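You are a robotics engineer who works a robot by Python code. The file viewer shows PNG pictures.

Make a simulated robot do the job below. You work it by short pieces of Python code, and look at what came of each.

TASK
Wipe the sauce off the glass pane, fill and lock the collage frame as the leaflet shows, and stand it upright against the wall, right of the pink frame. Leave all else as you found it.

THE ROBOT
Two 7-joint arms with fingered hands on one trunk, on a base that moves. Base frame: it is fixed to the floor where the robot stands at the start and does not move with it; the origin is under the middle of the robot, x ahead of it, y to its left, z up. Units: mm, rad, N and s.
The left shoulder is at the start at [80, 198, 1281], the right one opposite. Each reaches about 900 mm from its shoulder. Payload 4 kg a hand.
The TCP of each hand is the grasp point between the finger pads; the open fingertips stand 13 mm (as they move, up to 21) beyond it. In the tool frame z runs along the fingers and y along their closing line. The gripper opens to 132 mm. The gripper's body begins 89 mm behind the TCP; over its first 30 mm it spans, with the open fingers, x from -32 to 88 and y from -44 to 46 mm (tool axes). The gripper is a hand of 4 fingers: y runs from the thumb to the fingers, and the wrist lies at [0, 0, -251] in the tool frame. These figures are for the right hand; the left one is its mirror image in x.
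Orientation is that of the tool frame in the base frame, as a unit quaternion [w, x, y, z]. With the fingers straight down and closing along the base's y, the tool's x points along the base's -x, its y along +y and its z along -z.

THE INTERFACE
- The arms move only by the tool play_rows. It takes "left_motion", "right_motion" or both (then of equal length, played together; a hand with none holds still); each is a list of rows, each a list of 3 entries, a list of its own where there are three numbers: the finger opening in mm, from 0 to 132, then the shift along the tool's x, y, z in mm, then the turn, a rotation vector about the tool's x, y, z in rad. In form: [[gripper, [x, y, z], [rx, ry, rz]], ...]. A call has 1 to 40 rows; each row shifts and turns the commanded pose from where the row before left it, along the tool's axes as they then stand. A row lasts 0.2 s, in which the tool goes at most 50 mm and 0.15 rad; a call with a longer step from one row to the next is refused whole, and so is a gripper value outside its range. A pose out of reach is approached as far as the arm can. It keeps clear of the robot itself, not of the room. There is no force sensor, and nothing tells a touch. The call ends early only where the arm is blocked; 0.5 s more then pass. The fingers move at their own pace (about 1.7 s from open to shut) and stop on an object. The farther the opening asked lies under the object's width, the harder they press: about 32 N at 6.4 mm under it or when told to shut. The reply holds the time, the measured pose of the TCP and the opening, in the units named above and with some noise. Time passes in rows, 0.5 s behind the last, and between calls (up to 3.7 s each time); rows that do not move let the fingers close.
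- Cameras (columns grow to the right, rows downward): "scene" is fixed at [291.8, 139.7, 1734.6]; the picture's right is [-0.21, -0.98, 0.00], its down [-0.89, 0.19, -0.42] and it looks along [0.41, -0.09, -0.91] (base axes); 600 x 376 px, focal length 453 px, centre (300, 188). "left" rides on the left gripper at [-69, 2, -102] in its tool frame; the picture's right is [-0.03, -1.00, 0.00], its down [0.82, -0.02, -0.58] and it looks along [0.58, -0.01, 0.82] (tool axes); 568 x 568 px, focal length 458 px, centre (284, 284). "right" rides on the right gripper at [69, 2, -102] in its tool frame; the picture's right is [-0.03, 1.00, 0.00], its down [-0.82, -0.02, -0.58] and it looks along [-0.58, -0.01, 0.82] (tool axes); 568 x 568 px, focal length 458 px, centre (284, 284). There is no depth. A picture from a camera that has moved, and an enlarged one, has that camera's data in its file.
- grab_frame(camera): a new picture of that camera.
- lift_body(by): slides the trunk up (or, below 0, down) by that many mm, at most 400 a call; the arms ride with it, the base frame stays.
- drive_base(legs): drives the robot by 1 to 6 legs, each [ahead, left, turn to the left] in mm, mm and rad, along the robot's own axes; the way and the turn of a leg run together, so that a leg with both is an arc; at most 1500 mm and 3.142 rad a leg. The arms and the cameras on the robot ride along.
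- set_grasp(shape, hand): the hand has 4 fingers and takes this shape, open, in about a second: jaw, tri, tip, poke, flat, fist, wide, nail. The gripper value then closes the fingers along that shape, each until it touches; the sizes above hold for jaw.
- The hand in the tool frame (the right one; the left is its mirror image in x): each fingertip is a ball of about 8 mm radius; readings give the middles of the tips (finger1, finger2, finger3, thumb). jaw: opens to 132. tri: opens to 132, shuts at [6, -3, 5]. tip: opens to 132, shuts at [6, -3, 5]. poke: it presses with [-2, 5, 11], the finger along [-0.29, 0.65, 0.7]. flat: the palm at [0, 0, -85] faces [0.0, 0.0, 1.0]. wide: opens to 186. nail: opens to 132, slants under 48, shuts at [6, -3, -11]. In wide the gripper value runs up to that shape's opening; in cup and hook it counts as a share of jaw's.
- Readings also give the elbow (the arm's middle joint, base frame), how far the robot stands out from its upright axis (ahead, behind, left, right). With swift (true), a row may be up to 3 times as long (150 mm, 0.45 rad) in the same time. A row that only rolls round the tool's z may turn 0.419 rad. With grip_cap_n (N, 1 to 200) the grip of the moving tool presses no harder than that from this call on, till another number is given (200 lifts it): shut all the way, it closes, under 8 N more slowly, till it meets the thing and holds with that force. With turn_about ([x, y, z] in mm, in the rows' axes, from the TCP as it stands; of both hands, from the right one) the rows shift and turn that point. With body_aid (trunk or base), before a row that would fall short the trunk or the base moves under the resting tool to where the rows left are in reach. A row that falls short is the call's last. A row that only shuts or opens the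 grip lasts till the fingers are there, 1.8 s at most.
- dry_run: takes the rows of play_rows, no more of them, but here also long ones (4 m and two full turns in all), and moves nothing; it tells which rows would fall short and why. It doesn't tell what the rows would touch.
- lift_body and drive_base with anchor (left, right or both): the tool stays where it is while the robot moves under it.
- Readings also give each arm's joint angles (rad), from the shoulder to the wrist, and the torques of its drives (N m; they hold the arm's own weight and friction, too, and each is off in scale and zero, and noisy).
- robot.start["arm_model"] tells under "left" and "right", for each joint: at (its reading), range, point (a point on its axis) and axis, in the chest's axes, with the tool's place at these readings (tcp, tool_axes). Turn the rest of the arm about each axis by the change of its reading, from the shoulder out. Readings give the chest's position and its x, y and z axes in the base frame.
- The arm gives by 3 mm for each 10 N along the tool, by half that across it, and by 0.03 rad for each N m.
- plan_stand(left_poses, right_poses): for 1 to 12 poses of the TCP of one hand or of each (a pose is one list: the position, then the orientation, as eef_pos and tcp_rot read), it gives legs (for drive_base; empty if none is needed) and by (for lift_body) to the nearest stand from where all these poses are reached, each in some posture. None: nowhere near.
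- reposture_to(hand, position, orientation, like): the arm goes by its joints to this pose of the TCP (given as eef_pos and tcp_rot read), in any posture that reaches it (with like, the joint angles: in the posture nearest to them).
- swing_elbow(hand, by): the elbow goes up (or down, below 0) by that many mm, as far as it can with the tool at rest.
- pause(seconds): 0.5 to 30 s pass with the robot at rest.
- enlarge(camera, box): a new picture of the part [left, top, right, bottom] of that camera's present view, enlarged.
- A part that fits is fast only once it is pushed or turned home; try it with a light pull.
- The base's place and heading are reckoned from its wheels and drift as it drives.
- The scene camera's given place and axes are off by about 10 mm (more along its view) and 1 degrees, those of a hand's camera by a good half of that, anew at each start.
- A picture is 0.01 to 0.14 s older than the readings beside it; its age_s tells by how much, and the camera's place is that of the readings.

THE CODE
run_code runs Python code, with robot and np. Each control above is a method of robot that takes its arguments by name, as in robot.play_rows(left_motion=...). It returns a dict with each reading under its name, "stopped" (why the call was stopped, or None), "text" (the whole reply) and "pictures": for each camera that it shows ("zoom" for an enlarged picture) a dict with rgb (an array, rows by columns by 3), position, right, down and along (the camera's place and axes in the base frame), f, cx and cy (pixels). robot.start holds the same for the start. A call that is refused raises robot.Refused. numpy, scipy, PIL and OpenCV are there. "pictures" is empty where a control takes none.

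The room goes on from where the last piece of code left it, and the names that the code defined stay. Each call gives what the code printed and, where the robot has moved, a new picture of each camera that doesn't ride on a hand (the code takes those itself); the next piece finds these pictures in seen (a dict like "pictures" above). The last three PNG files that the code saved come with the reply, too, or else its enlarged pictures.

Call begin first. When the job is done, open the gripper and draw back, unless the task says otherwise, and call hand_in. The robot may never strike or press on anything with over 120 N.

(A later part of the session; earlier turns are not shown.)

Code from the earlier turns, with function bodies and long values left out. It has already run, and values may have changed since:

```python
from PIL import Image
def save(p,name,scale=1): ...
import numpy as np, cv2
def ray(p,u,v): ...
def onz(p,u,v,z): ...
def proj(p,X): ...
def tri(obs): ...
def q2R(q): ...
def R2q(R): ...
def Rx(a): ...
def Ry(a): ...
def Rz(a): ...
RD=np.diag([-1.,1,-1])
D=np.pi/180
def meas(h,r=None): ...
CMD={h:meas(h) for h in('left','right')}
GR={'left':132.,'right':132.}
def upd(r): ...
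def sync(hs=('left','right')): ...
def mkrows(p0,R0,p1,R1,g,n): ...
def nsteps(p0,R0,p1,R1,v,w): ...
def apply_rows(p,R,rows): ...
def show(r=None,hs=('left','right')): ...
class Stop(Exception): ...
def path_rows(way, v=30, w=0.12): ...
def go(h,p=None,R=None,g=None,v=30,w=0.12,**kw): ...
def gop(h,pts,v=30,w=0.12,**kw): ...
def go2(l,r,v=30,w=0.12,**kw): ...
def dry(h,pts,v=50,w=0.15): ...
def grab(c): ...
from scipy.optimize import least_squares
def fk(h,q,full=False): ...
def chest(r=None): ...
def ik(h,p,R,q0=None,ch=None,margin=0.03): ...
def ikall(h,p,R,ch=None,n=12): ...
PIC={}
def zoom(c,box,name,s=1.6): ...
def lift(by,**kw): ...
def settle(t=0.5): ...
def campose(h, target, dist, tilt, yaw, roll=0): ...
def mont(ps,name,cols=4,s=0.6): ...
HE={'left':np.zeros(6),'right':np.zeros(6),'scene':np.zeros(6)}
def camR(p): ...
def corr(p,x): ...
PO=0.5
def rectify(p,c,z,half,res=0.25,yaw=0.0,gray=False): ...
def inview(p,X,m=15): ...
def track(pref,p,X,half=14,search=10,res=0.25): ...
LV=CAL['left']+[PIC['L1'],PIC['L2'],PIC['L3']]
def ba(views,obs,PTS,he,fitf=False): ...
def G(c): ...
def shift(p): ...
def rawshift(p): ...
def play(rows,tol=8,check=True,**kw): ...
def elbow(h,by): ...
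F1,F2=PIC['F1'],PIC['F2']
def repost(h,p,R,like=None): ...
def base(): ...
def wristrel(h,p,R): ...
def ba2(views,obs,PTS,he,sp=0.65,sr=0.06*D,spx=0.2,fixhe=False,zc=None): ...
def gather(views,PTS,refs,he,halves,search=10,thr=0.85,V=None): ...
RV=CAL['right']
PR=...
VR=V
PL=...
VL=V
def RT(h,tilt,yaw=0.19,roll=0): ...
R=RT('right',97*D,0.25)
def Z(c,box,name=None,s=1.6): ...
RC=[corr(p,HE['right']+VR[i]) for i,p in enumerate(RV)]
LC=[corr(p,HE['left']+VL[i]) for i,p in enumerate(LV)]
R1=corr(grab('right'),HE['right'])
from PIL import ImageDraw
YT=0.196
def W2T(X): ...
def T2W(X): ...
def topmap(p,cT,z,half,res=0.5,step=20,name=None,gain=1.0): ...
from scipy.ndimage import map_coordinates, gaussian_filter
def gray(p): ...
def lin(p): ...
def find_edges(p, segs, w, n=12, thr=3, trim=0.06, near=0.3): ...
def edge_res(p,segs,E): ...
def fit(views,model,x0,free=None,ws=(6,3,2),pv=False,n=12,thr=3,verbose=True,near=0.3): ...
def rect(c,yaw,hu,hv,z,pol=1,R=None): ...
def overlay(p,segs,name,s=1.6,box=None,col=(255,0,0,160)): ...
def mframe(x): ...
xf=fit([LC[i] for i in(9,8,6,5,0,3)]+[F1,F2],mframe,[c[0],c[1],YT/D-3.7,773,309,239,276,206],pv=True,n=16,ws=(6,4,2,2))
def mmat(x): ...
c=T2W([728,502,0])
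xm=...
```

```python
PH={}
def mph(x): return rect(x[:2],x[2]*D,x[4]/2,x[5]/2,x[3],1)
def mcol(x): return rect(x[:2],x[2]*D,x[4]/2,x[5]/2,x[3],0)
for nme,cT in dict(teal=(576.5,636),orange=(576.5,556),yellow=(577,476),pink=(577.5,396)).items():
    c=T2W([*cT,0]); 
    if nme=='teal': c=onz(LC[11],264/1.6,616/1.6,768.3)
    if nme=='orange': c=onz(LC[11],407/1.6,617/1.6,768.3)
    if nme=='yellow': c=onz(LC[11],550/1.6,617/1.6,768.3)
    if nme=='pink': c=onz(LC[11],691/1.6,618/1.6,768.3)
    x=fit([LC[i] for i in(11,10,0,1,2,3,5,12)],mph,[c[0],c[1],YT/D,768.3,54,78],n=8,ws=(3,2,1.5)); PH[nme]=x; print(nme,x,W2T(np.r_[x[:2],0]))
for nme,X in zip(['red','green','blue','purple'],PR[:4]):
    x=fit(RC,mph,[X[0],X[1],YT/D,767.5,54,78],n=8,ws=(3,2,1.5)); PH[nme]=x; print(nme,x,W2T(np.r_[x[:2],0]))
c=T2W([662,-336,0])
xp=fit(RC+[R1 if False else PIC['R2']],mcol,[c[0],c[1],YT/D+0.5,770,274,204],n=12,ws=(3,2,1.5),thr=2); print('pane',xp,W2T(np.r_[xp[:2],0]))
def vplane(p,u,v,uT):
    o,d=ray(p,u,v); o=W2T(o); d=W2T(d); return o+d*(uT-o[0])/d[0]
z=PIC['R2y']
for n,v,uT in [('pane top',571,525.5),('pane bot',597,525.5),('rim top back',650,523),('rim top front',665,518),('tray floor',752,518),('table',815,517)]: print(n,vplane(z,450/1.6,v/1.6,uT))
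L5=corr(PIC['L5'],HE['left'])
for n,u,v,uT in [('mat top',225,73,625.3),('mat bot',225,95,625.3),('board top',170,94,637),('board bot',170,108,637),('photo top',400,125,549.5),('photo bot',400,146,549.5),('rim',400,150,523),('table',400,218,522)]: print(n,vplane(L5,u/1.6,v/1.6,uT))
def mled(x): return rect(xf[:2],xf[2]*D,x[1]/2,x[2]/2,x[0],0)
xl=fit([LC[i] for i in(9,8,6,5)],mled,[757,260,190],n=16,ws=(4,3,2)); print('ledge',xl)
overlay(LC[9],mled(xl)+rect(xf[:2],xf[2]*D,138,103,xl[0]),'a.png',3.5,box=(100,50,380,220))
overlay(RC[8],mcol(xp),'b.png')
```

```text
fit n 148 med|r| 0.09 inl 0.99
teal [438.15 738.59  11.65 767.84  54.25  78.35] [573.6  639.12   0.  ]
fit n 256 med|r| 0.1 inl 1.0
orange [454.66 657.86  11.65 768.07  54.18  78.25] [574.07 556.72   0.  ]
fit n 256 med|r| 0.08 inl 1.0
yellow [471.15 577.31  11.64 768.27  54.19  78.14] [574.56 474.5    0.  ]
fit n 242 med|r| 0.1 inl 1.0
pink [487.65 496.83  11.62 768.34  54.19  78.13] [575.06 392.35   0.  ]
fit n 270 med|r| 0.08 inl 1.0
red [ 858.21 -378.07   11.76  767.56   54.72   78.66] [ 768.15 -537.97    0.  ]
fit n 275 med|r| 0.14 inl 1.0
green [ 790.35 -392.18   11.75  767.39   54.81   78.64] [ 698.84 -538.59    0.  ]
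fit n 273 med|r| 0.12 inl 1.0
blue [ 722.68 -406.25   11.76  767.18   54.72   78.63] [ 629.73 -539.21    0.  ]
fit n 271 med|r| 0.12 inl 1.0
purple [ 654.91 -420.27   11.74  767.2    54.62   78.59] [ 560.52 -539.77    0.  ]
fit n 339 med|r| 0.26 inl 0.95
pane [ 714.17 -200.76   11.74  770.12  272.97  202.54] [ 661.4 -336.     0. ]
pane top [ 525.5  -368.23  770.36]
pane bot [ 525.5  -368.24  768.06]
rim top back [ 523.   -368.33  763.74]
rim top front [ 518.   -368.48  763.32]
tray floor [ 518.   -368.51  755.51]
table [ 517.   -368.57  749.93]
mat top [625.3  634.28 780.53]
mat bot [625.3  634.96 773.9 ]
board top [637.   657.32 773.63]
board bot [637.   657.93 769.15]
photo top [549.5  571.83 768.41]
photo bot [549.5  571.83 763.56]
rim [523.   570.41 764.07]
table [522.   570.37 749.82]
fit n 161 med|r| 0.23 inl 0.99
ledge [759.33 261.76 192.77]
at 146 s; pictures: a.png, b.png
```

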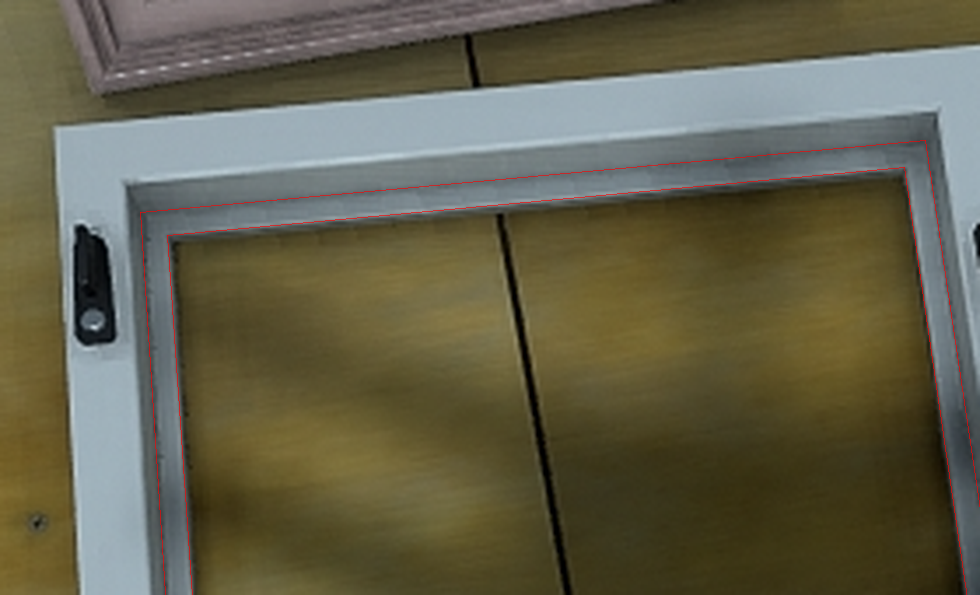

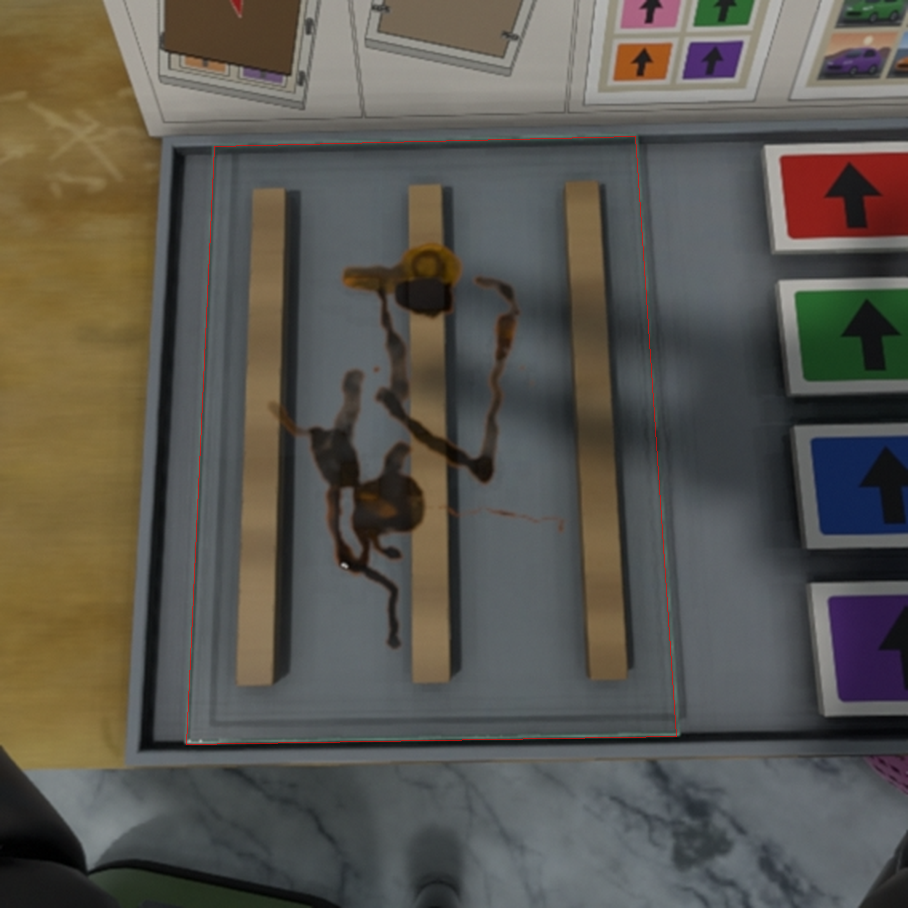

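```python
YT=0.204
def RT(h,tilt,yaw=0,roll=0):
    R=Rz(YT+yaw)@Rx(roll)@Ry(-tilt)@RD
    return R@Rz(np.pi) if h=='right' else R
gop('right',[([510,-330,860],RT('right',85*D),None),([540,-330,930],RT('right',45*D,-0.3),None)])
lift(40)
print('floor T:',W2T([205,-266,0]),W2T([508,-140,0]),W2T([426,-221,0]),W2T([285,835,0]))
def drive(legs,**kw):
    r=upd(robot.drive_base(legs=[[float(x) for x in l] for l in legs],**kw))
    if r.get('stopped'): print('STOPPED',r['stopped'])
    settle(); sync(); b,a=base(); print('base T',W2T(b)[:2],'heading rel',(a-YT)/D); return r
drive([[0,70,0]])
drive([[0,0,0.2]])
show()
p=G('right'); save(p,'a.png',1.3)
```

```text
floor T: [ 146.86 -302.01    0.  ] [ 469.1  -240.01    0.  ] [ 372.39 -302.72    0.  ] [448.25 759.95   0.  ]
base T [15.8 72.4] heading rel -11.688339020668792
base T [17.95 71.45] heading rel 0.11459155902616475
left pos [344.9 629.8 948. ] err [0. 0. 0.] rot err [0. 0. 0.] open 186.1 q [0.845, -0.391, 0.935, 1.522, 0.965, -1.89, 1.607] elb [65.6, 328.2, 1041.1]
right pos [ 593.8 -145.1  968.8] err [0. 0. 0.] rot err [0. 0. 0.] open 185.6 q [0.391, -0.679, 1.187, 1.459, 0.63, -1.429, 1.693] elb [125.9, -105.6, 1059.6]
stopped None t 154.5 base [3.1, 73.6, 0.206] chest [2.3, 72.6, 1322.2]
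at 155 s; pictures: scene, a.png
```

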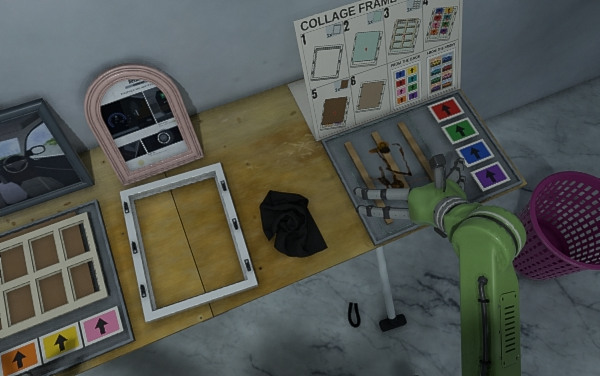

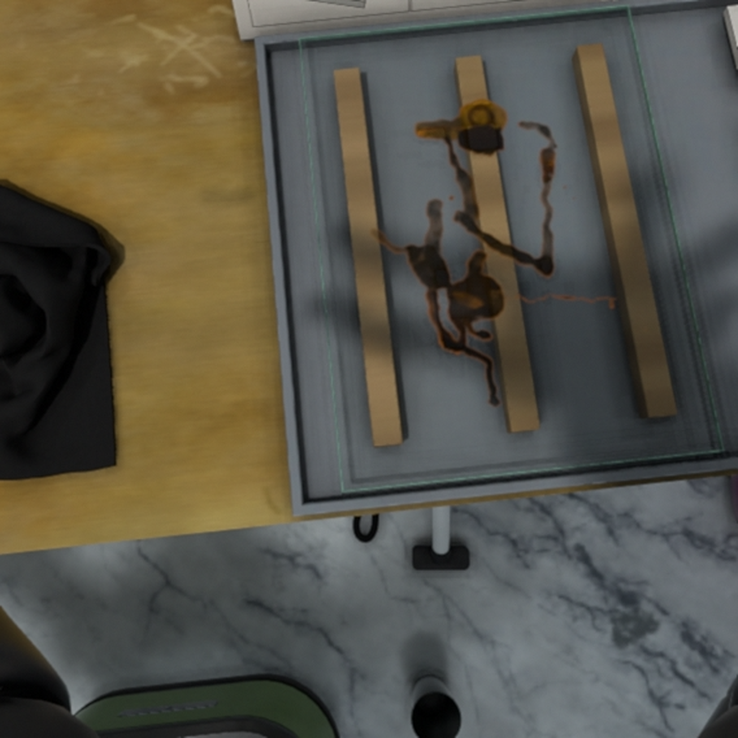

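```python
drive([[180,-35,0]])
go('right',T2W([620,-250,980]),RT('right',25*D)); settle()
p=G('right'); save(p,'a.png',1.3); show()
x=fit([p],mcol,xp,free=[0,1,2],ws=(10,5,2),thr=2); print(x-xp)
```

```text
base T [188.4   30.57] heading rel -0.40107045659157503
PROBLEM: stopped in row 4 (right hand): the arm was blocked (arm near the robot's body); the commanded pose is now the measured one
[]
right pos [ 710.1 -132.4  974.4] err [ 52.31 -13.19  -5.6 ] rot err [ 1.2  -9.33 -2.67] open 185.6 q [0.367, -0.707, 1.192, 1.681, 0.803, -1.934, 1.923] elb [299.8, -105.7, 1042.0]
stopped stopped in row 4 (right hand): the arm was blocked (arm near the robot's body); the commanded pose is now the measured one t 159.1 base [178.3, 68.2, 0.197] chest [182.1, 71.9, 1301.5]
Traceback (most recent call last):
  File "code35", line 3, in <module>
    go('right',T2W([620,-250,980]),RT('right',25*D)); settle()
    ~~^^^^^^^^^^^^^^^^^^^^^^^^^^^^^^^^^^^^^^^^^^^^^^
  File "code5", line 66, in go
    def go(h,p=None,R=None,g=None,v=30,w=0.12,**kw): return play(path_rows([{h:(p,R,g)}],v,w),**kw)
                                                            ~~~~^^^^^^^^^^^^^^^^^^^^^^^^^^^^^^^^^^^
  File "code20", line 16, in play
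    raise Stop(r['stopped'])
Stop: stopped in row 4 (right hand): the arm was blocked (arm near the robot's body); the commanded pose is now the measured one
at 159 s; pictures: scene
```

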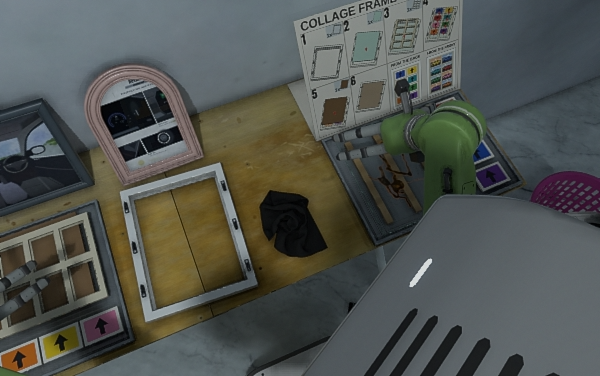

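```python
def wdist(h,p,R):
    w=wristrel(h,p,R); return np.hypot(w[0],w[1]),np.linalg.norm(w)
def wok(h,p,R):
    r,d=wdist(h,p,R); return min(d-395,(r-290) if d<470 else 99)
_play0=play
def play(rows,guard=True,**kw):
    if guard:
        for h in rows:
            p,R=CMD[h]; m0=min(0,wok(h,p,R))-2
            for row in rows[h]:
                p,R=apply_rows(p,R,[row])
                if wok(h,p,R)<m0: print('GUARD: wrist too near',h,W2T(p),wdist(h,p,R)); raise Stop('guard')
    return _play0(rows,**kw)
print(wdist('right',*CMD['right']),wdist('left',*CMD['left']),W2T(CMD['right'][0]))
go('right',T2W([700,-380,940]),RT('right',25*D)); settle()
p=G('right'); save(p,'a.png',1.3); show(); print(wdist('right',*CMD['right']))
x=fit([p],mcol,xp,free=[0,1,2],ws=(10,5,2),thr=2); print(x-xp)
```

```text
(np.float64(275.91439358768054), np.float64(300.66532073478106)) (np.float64(340.98318606057154), np.float64(371.5864649064994)) [ 668.55 -273.51  974.4 ]
left pos [526.4 628.1 947.7] err [ 0.5 -0.7  0. ] rot err [ 0.13 -0.09  0.03] open 186.1 q [0.846, -0.468, 1.098, 1.428, 0.96, -1.88, 1.599] elb [247.9, 328.4, 1045.8]
right pos [ 761.5 -230.8  939.5] err [-0.97 -0.49 -0.5 ] rot err [ 0.1  -0.07  0.09] open 185.6 q [0.583, -0.312, 1.162, 1.183, 0.922, -2.035, 1.73] elb [387.6, -140.3, 1064.3]
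stopped None t 161.5 base [178.3, 68.1, 0.197] chest [180.3, 71.2, 1308.2]
(np.float64(390.30525311339636), np.float64(414.7029563624639))
fit n 46 med|r| 0.24 inl 0.78
[ 2.2   1.71 -0.04  0.    0.    0.  ]
at 162 s; pictures: scene, a.png
```

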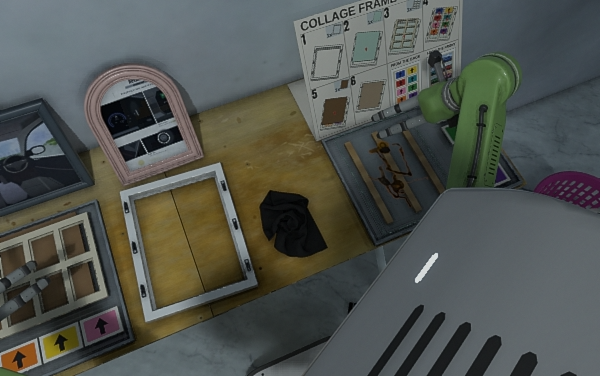

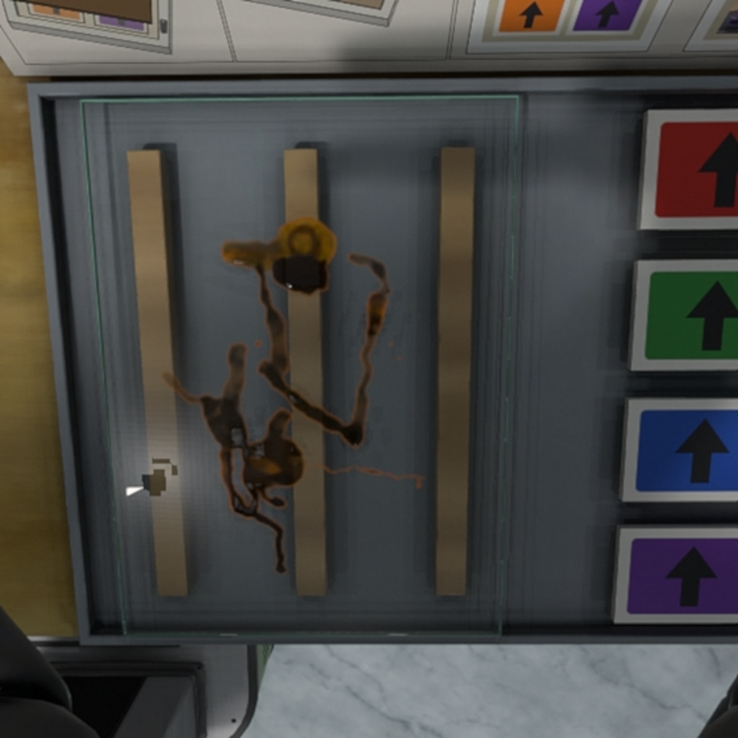

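```python
fr=[s[0] for s in rect(xf[:2],xf[2]*D,xf[4]/2,xf[5]/2,xf[3])]
def msc(x): return mframe(xf)+mmat(xm)+sum([mph(PH[k]) for k in('red','green','blue','purple')],[])
S1=dict(seen['scene']); S0=dict(robot.start['pictures']['scene'])
he=np.zeros(6); sg=msc(0)
for w in(9,5,3,2,1.5):
    E=find_edges(corr(S0,he),sg if w<4 else mframe(xf)[:4]+sg[-16:],w,8,4)
    sgg=sg if w<4 else mframe(xf)[:4]+sg[-16:]
    s=least_squares(lambda h:np.r_[edge_res(corr(S0,h),sgg,E)/0.4,h[:3]/12,h[3:]/D],he,loss='cauchy',x_scale='jac'); he=s.x
print(he[:3],he[3:]/D,np.median(np.abs(s.fun))*0.4); HE['scene']=he
SC=corr(S0,he); overlay(SC,sg,'a.png',2)
F3=corr(PIC['F3'],HE['right'])
for n,a,b in [('leaf TL',(293,21),(449,168)),('leaf BL',(317,141),(684,528)),('pink BR',(204,157),(402,614)),('pink BL',(124,186),(250,693)),('pink top',(133,65),(190,411)),('dark TR',(44,98),(88,520)),('dark BR',(95,184),(225,692))]:
    X,e=tri([(SC,*a),(F3,b[0]/1.6,b[1]/1.6)]); print(n,W2T(X),e)
for a in[(288,84),(240,98),(200,112),(90,150),(527,183)]: print(a,W2T(onz(SC,*a,750)))
for a in[(430,510),(590,412)]: print(a,W2T(onz(F3,a[0]/1.6,a[1]/1.6,750)))
```

```text
[ 4.07 13.58 -6.52] [ 0.2   0.5  -0.85] 0.17123821143472304
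leaf TL [ 965.26 -202.22 1013.8 ] [0.0, 0.0]
leaf BL [ 814.13 -203.78  754.83] [0.6, 0.6]
pink BR [883.19  70.33 751.34] [1.3, 1.3]
pink BL [876.63 268.05 761.79] [2.0, 2.0]
pink top [1006.13  138.8   988.17] [1.8, 1.8]
dark TR [1003.45  328.48  971.92] [2.2, 2.2]
dark BR [911.94 332.16 753.02] [0.3, 0.3]
(288, 84) [1007.61 -205.66  750.  ]
(240, 98) [1014.38  -71.6   750.  ]
(200, 112) [1012.94   38.81  750.  ]
(90, 150) [1010.61  323.69  750.  ]
(527, 183) [ 510.56 -626.26  750.  ]
(430, 510) [1012.24   45.03  750.  ]
(590, 412) [1011.34 -153.29  750.  ]
at 162 s; pictures: a.png
```

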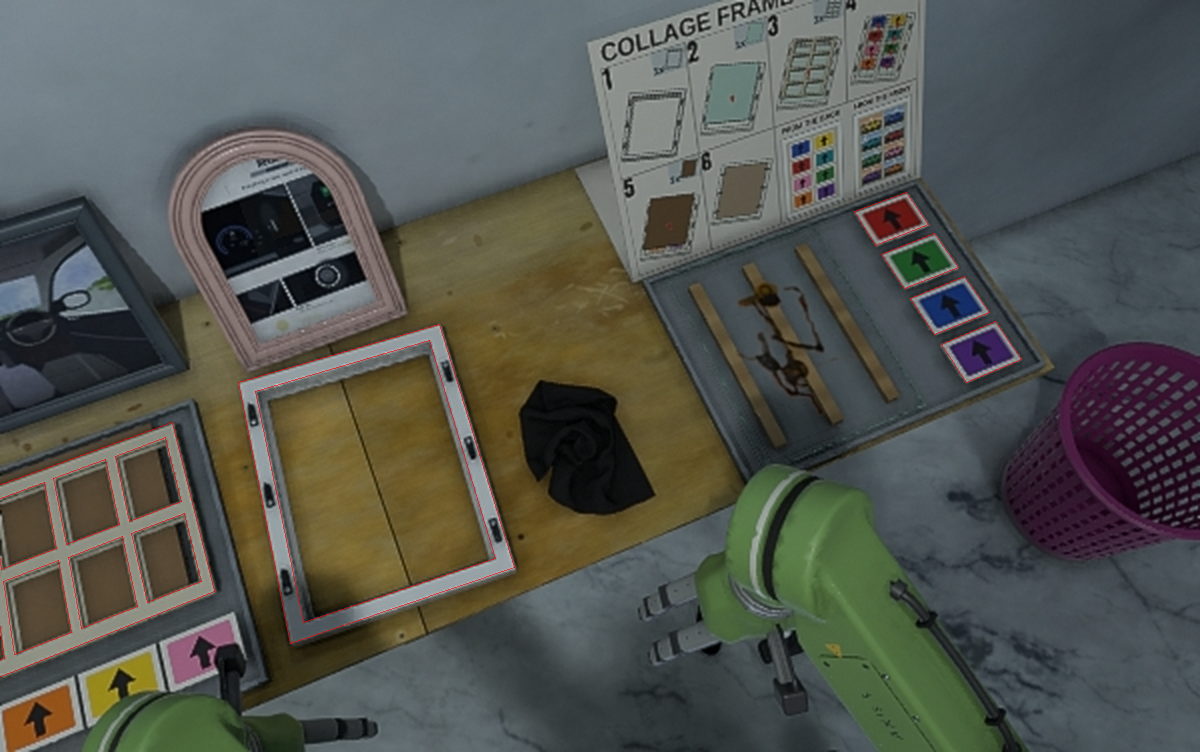

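```python
def shape(h,s):
    r=upd(robot.set_grasp(shape=s,hand=h)); GR[h]=186. if s=='wide' else 132.; return r
def grip(h,g,n=1,**kw):
    r=play({h:[[float(g),[0,0,0],[0,0,0]]]*n},check=False,guard=False,**kw); return r
def toolcam(h,p):
    # camera in the tool frame, calibrated
    s=-1 if h=='left' else 1
    q=dict(p); Rt=TCR[h]; pos=TCP_[h]
    q['position']=pos; q['right'],q['down'],q['along']=Rt.T
    return corr(q,HE[h])
# nominal camera in tool frame from many readings
TCR={};TCP_={}
for h in('left','right'):
    Rs=[];ps=[]
    r=settle(); p=grab(h); P_,R_=meas(h); TCR[h]=R_.T@camR(p); TCP_[h]=R_.T@(np.array(p['position'])-P_); print(h,TCP_[h],TCR[h].round(4).tolist())
def profile(h,p,x,res=0.25,y=(-90,90),z=(-70,30)):
    c=toolcam(h,p); Y,Zz=np.meshgrid(np.arange(y[0],y[1],res),np.arange(z[0],z[1],res)); X=np.stack([np.full_like(Y,x),Y,Zz],-1)
    uv=proj(c,X)-PO; o=cv2.remap(np.asarray(p['rgb']),uv[...,0].astype(np.float32),uv[...,1].astype(np.float32),cv2.INTER_CUBIC)
    o=(255*(o/255.)**0.6).astype(np.uint8); I=Image.fromarray(o); d=ImageDraw.Draw(I,'RGBA')
    for a in range(y[0],y[1],10): d.line([((a-y[0])/res,0),((a-y[0])/res,I.height)],fill=(255,255,0,60)); d.text(((a-y[0])/res+1,0),str(a),fill='red')
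    for a in range(z[0],z[1],10): d.line([(0,(a-z[0])/res),(I.width,(a-z[0])/res)],fill=(255,255,0,60)); d.text((0,(a-z[0])/res),str(a),fill='red')
    return np.array(I)
go('left',T2W([620,520,930]),RT('left',35*D))
shape('left','jaw'); ims=[]; raw=[]
for g in(100,54,20,0):
    r=grip('left',g); r=settle(); print(g,r['left_opening'],r['left_fingertips']); p=grab('left'); raw.append(p); ims.append(profile('left',p,-18))
Image.fromarray(np.vstack([np.hstack(ims[:2]),np.hstack(ims[2:])])).save('a.png'); mont(raw,'b.png',2,1.0); JAWP=raw
```

```text
left [ -69.44    3.05 -102.63] [[-0.0283, 0.8164, 0.5768], [-0.9996, -0.0232, -0.0162], [0.0001, -0.5771, 0.8167]]
right [  69.1     1.14 -101.48] [[-0.0262, -0.8167, -0.5765], [0.9997, -0.0218, -0.0145], [-0.0007, -0.5766, 0.817]]
100 97.7 [[-18.5, 58.1, 5.5], [18.3, 57.9, 5.2], [18.7, -58.1, 4.5], [-18.0, -57.8, 4.0]]
54 52.7 [[-17.6, 35.0, 5.0], [18.4, 34.7, 5.3], [17.5, -34.0, 4.7], [-18.0, -35.1, 5.7]]
20 20.2 [[-18.0, 17.4, 4.6], [18.2, 16.7, 5.7], [17.9, -17.9, 4.9], [-18.0, -18.7, 5.6]]
0 0.0 [[-17.8, 6.1, 5.2], [18.2, 4.8, 3.9], [18.4, -4.3, 3.3], [-18.8, -1.3, 4.4]]
at 173 s; pictures: scene, a.png, b.png
```

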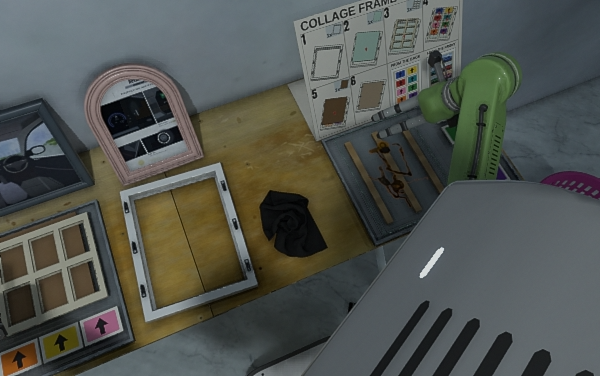

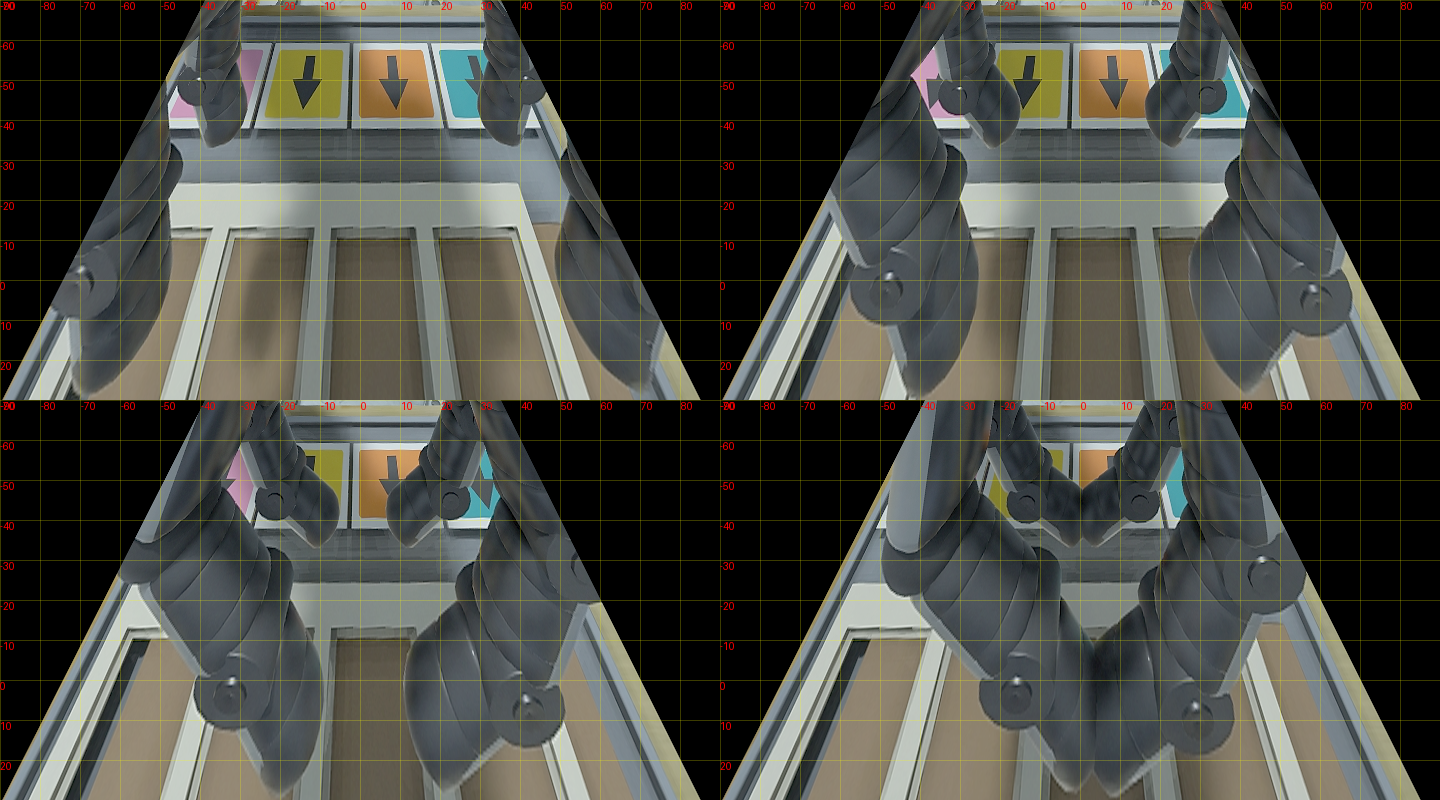

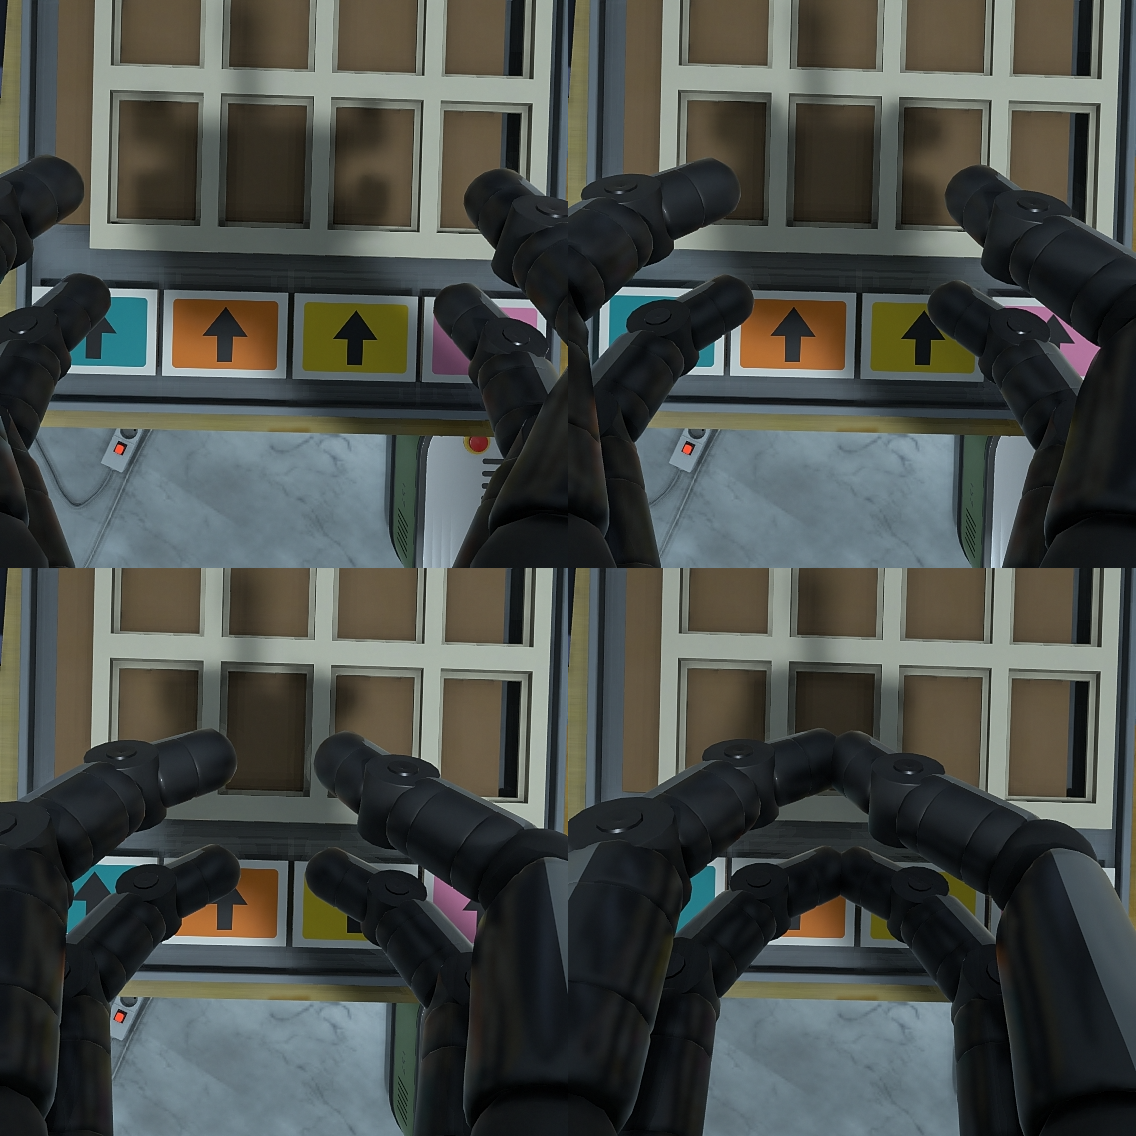

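```python
def onx(c,u,v,x):
    o,d=ray(c,u,v); return o+d*(x-o[0])/d[0]
c=toolcam('left',JAWP[1])
for n,(u,v,x) in {'54 nearL':(42,188,-26),'54 nearR':(470,205,-26),'54 farL':(82,317,10),'54 farR':(454,328,10),'100 farL':(20,327,10),'100 farR':(517,335,10),'20 farL':(145,883-568,10),'20 farR':(396,886-568,10),'0 farL':(755-568,885-568,10),'0 farR':(920-568,885-568,10),'0 mid farL':(672-568,968-568,9),'0 mid farR':(990-568,968-568,9),'0 mid nearL':(612-568,820-568,-27)}.items(): print(n,onx(c,u,v,x))
def circ(c,X,r,n=40):
    X=np.array(X,float); d=X-c['position']; L=np.linalg.norm(d); d/=L
    a=np.cross(d,[0,1,0.01]); a/=np.linalg.norm(a); b=np.cross(d,a); rr=r*np.sqrt(1-r*r/L/L); C=X-d*r*r/L
    P=[C+rr*(np.cos(t)*a+np.sin(t)*b) for t in np.linspace(0,2*np.pi,n+1)]
    return [(P[i],P[i+1],0) for i in range(n)]
cc=toolcam('left',JAWP[2]); cc['rgb']=(255*(JAWP[2]['rgb']/255.)**0.6).astype(np.uint8)
overlay(cc,sum([circ(cc,[x,y,5],8) for x in(-18,18) for y in(-18,18)],[]),'a.png',4.5,box=(170,140,400,360))
shape('left','nail'); raw=[]
for g in(80,54,30,12):
    r=grip('left',g); r=settle(); print(g,r['left_opening'],r['left_fingertips']); p=grab('left'); raw.append(p)
mont(raw,'b.png',2,1.0)
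```

```text
54 nearL [-26.    51.99 -12.77]
54 nearR [-26.   -41.98 -14.69]
54 farL [ 10.    50.99 -13.69]
54 farR [ 10.   -47.63 -14.23]
100 farL [ 10.    65.07 -18.23]
100 farR [ 10.   -63.69 -16.38]
20 farL [ 10.    34.83 -12.2 ]
20 farR [ 10.   -32.79 -10.7 ]
0 farL [ 10.    23.59 -12.57]
0 farR [ 10.   -20.77 -10.76]
0 mid farL [  9.    36.09 -41.8 ]
0 mid farR [  9.   -32.6  -39.79]
0 mid nearL [-27.    39.65 -40.3 ]
80 78.8 [[-18.0, 47.1, 5.6], [18.4, 46.6, 5.2], [18.0, -46.9, 5.2], [-17.3, -47.7, 5.2]]
54 53.5 [[-17.8, 34.7, -7.2], [18.5, 34.7, -6.9], [18.9, -34.9, -7.3], [-18.0, -34.1, -6.1]]
30 28.1 [[-17.7, 21.9, -11.1], [18.5, 23.0, -11.4], [17.7, -22.7, -11.4], [-17.3, -22.2, -10.1]]
12 12.0 [[-17.4, 13.6, -11.2], [17.6, 13.7, -11.3], [17.9, -13.9, -10.5], [-17.8, -13.7, -10.9]]
at 182 s; pictures: scene, a.png, b.png
```

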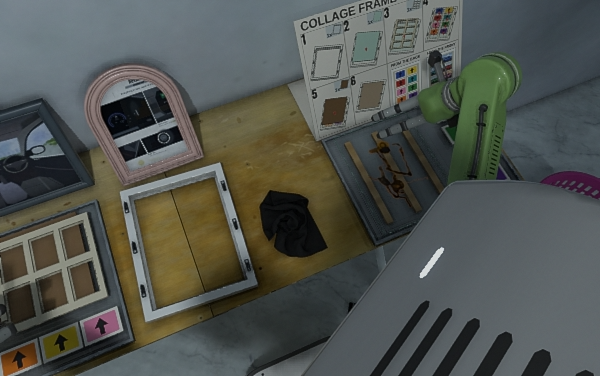

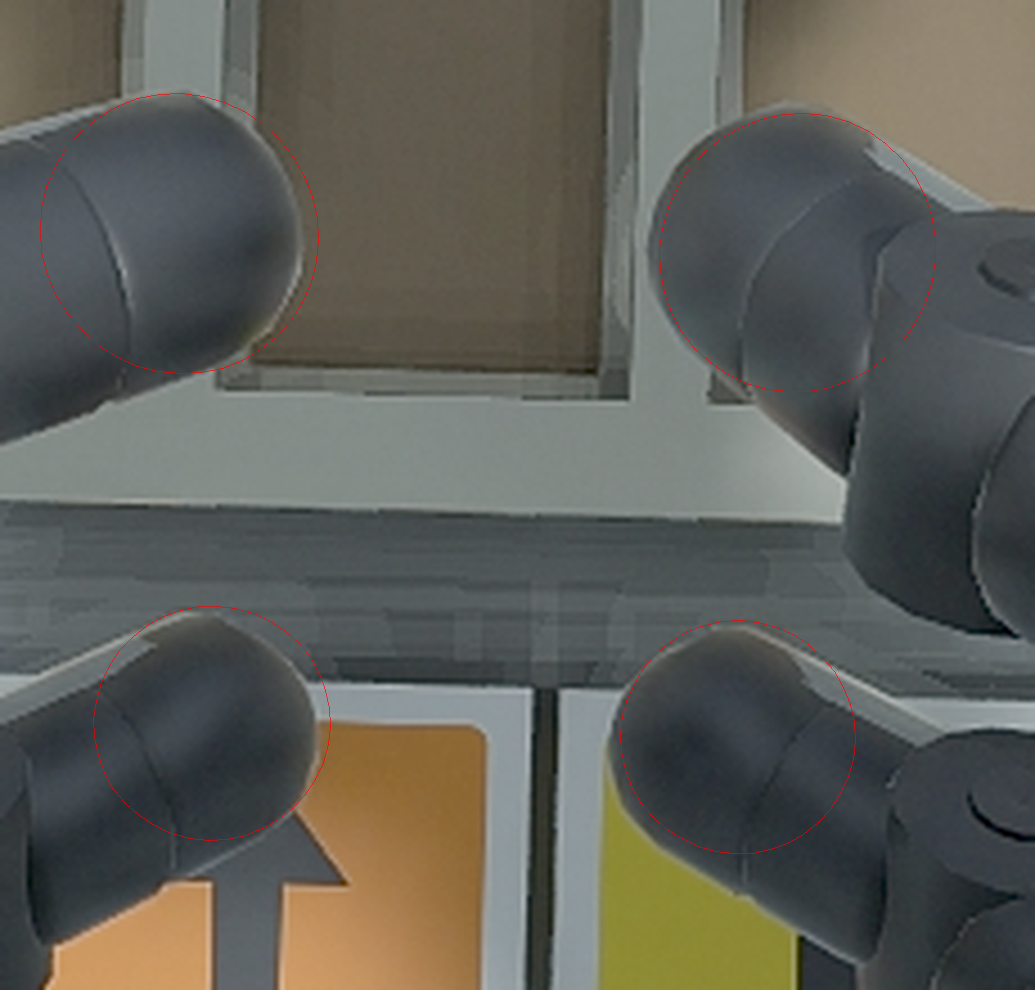

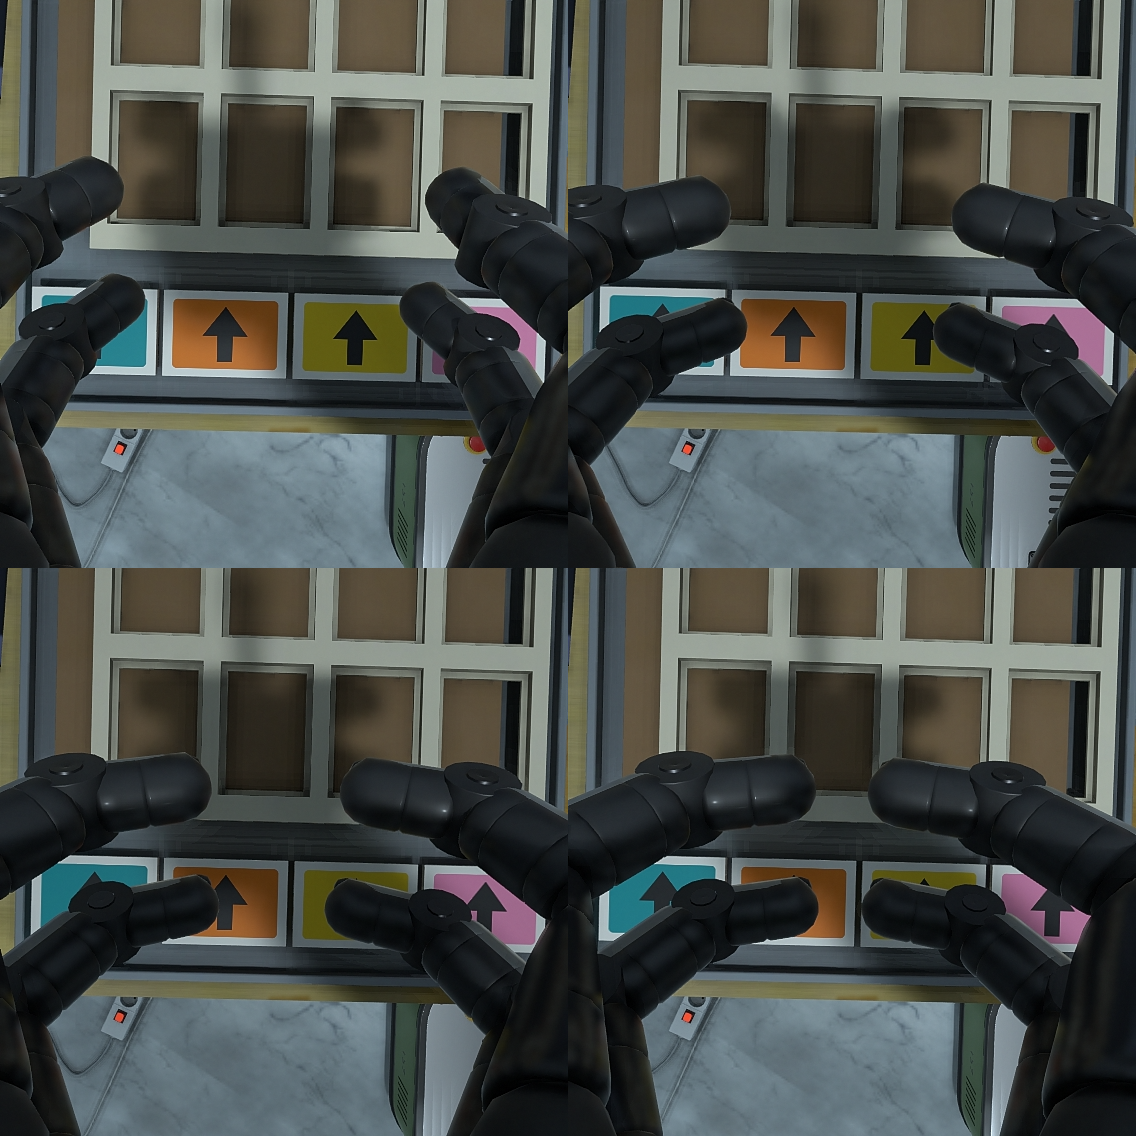

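```python
TCP_={'left':np.array([-69.2,2.,-102.]),'right':np.array([69.2,2.,-102.])}
shape('left','jaw')
def gam(p,g=0.5):
    q=dict(p); q['rgb']=(255*(np.asarray(p['rgb'])/255.)**g).astype(np.uint8); q.pop('l',None); return q
gop('right',[(T2W([740,-250,930]),RT('right',25*D),None),(T2W([720,-50,900]),RT('right',25*D,0.3),None)]); settle()
C1=G('right'); save(gam(C1),'a.png',1.4)
go('right',T2W([690,-50,860]),RT('right',45*D,-0.2)); settle()
C2=G('right'); save(gam(C2),'b.png',1.4); show()
topmap(gam(C1),[680,-50],760,(130,130),0.3,name='c.png')
```

```text
GUARD: wrist too near right [710.   -50.   886.67] (np.float64(325.54302724495767), np.float64(391.0445590695505))
Traceback (most recent call last):
  File "code40", line 8, in <module>
    go('right',T2W([690,-50,860]),RT('right',45*D,-0.2)); settle()
    ~~^^^^^^^^^^^^^^^^^^^^^^^^^^^^^^^^^^^^^^^^^^^^^^^^^^
  File "code5", line 66, in go
    def go(h,p=None,R=None,g=None,v=30,w=0.12,**kw): return play(path_rows([{h:(p,R,g)}],v,w),**kw)
                                                            ~~~~^^^^^^^^^^^^^^^^^^^^^^^^^^^^^^^^^^^
  File "code36", line 13, in play
    if wok(h,p,R)<m0: print('GUARD: wrist too near',h,W2T(p),wdist(h,p,R)); raise Stop('guard')
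                                                                            ^^^^^^^^^^^^^^^^^^^
Stop: guard
at 187 s; pictures: scene, a.png
```

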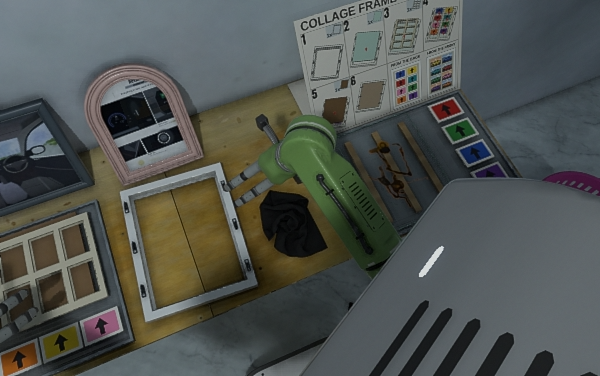

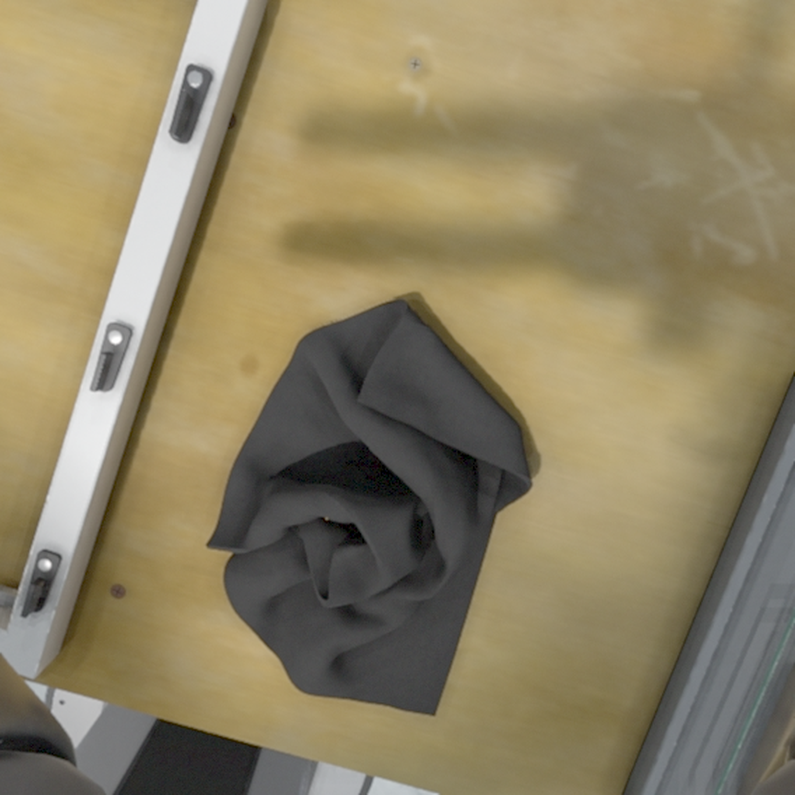

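```python
go('right',T2W([660,-110,830]),RT('right',20*D,0.7)); settle()
C2=G('right'); save(gam(C2),'b.png',1.4); show(hs=['right'])
topmap(gam(C1),[650,-50],760,(130,130),0.3,name='c.png')
z=Z('scene',[245,180,340,265]); save(gam(z,0.45),'a.png',1.6); CLOTH0=z
```

```text
right pos [668.1  25.7 831.5] err [-0.5  -0.29  1.5 ] rot err [0.08 0.05 0.26] open 185.6 q [0.002, -0.583, 1.063, 1.283, 0.792, -1.805, 1.436] elb [311.4, -105.7, 1045.2]
stopped None t 188.5 base [178.3, 68.2, 0.197] chest [181.7, 72.1, 1317.5]
at 188 s; pictures: scene, b.png, c.png, a.png
```

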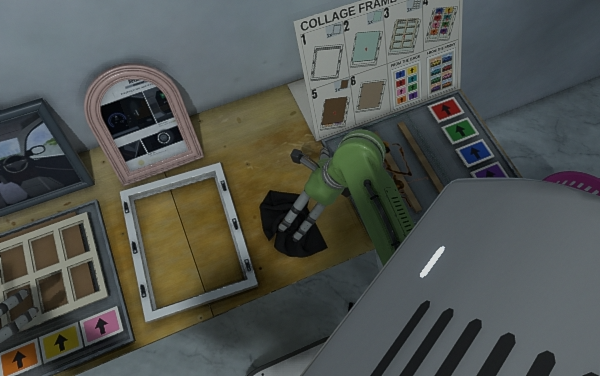

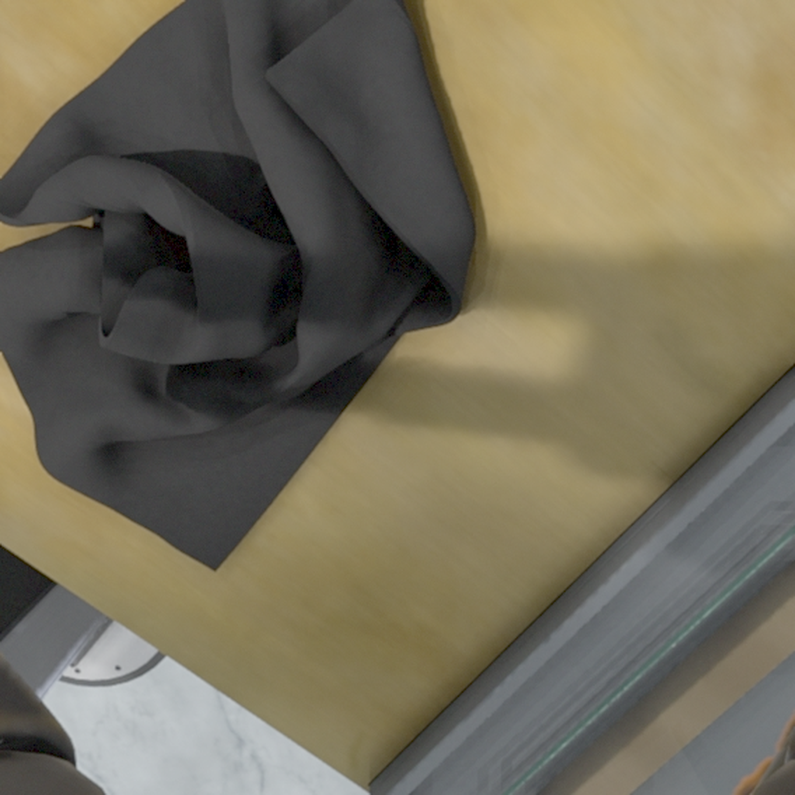

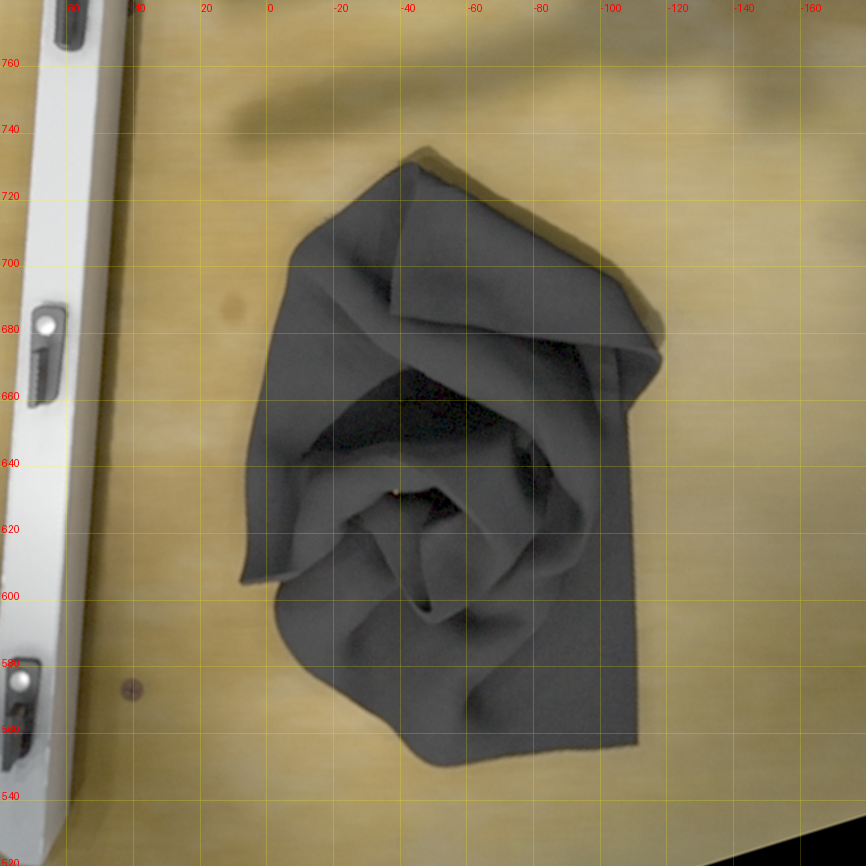

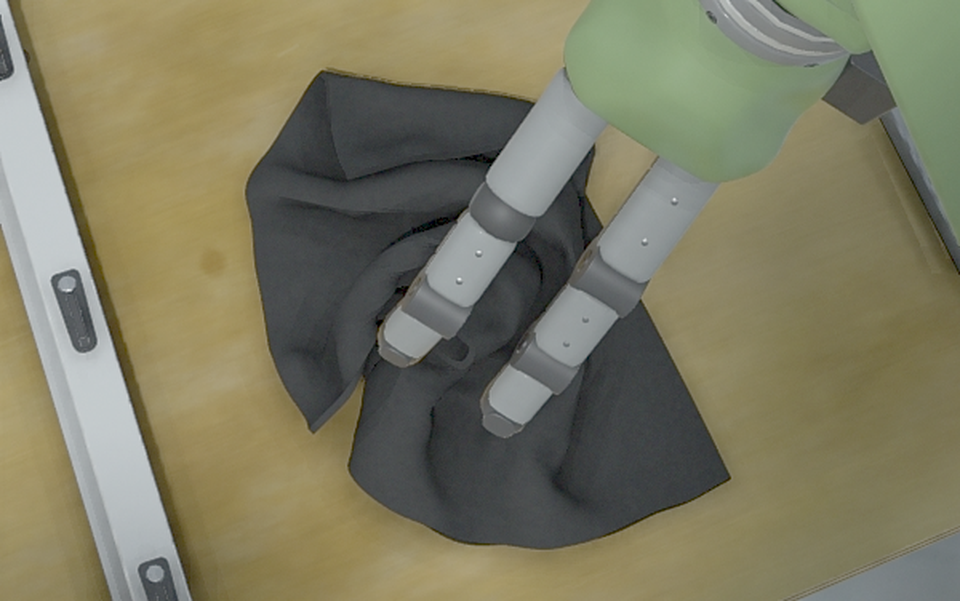

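```python
for a,b in[((327,603),(105,343)),((360,400),(268,75)),((435,714),(217,569)),((350,512),(178,200))]:
    X,e=tri([(C1,a[0]/1.4,a[1]/1.4),(C2,b[0]/1.4,b[1]/1.4)]); print(W2T(X),e)
shape('right','jaw')
RV0=RT('right',0)
go('right',T2W([635,-52,840]),RV0,g=105)
go('right',T2W([635,-52,768]),v=12); show(hs=['right'])
save(gam(G('right')),'a.png',1.3)
r=grip('right',0,2); print(r['right_opening'],r['right_fingertips']); show(hs=['right'])
save(gam(G('right')),'b.png',1.3)
go('right',T2W([635,-52,880]),v=15); settle(); show(hs=['right'])
save(gam(Z('scene',[230,150,370,280]),0.5),'c.png',1.6)
```

```text
[608.59 -48.63 787.02] [0.7, 0.7]
[687.87 -37.84 769.12] [0.5, 0.5]
[ 550.28 -113.72  750.05] [0.5, 0.5]
[652.55 -46.61 800.19] [0.5, 0.5]
right pos [631.9  78.1 768.1] err [-0.47  0.38  0.1 ] rot err [-0.24  0.09  0.13] open 105.0 q [-0.307, -0.379, 1.11, 0.845, 0.62, -1.922, 2.491] elb [363.8, -67.2, 1055.2]
stopped None t 192.7 base [178.3, 68.1, 0.197] chest [180.6, 72.6, 1311.8]
90.7 [[18.4, 50.4, 4.7], [-17.8, 49.8, 4.7], [-18.5, -52.2, 5.0], [18.2, -53.7, 4.9]]
right pos [631.8  78.  768.3] err [-0.57  0.28  0.3 ] rot err [-0.24  0.09  0.13] open 90.7 q [-0.307, -0.382, 1.11, 0.846, 0.62, -1.922, 2.489] elb [363.6, -69.7, 1053.5]
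stopped None t 193.6 base [178.3, 68.1, 0.197] chest [180.5, 72.6, 1311.8]
right pos [629.7  78.2 880.4] err [-2.67  0.48  0.4 ] rot err [-0.22 -0.14  0.13] open 0.0 q [-0.307, -0.513, 1.45, 0.848, 0.796, -2.236, 2.667] elb [362.3, -71.4, 1101.3]
stopped None t 197.1 base [178.3, 68.1, 0.197] chest [180.7, 73.0, 1319.2]
at 197 s; pictures: scene, a.png, b.png, c.png
```

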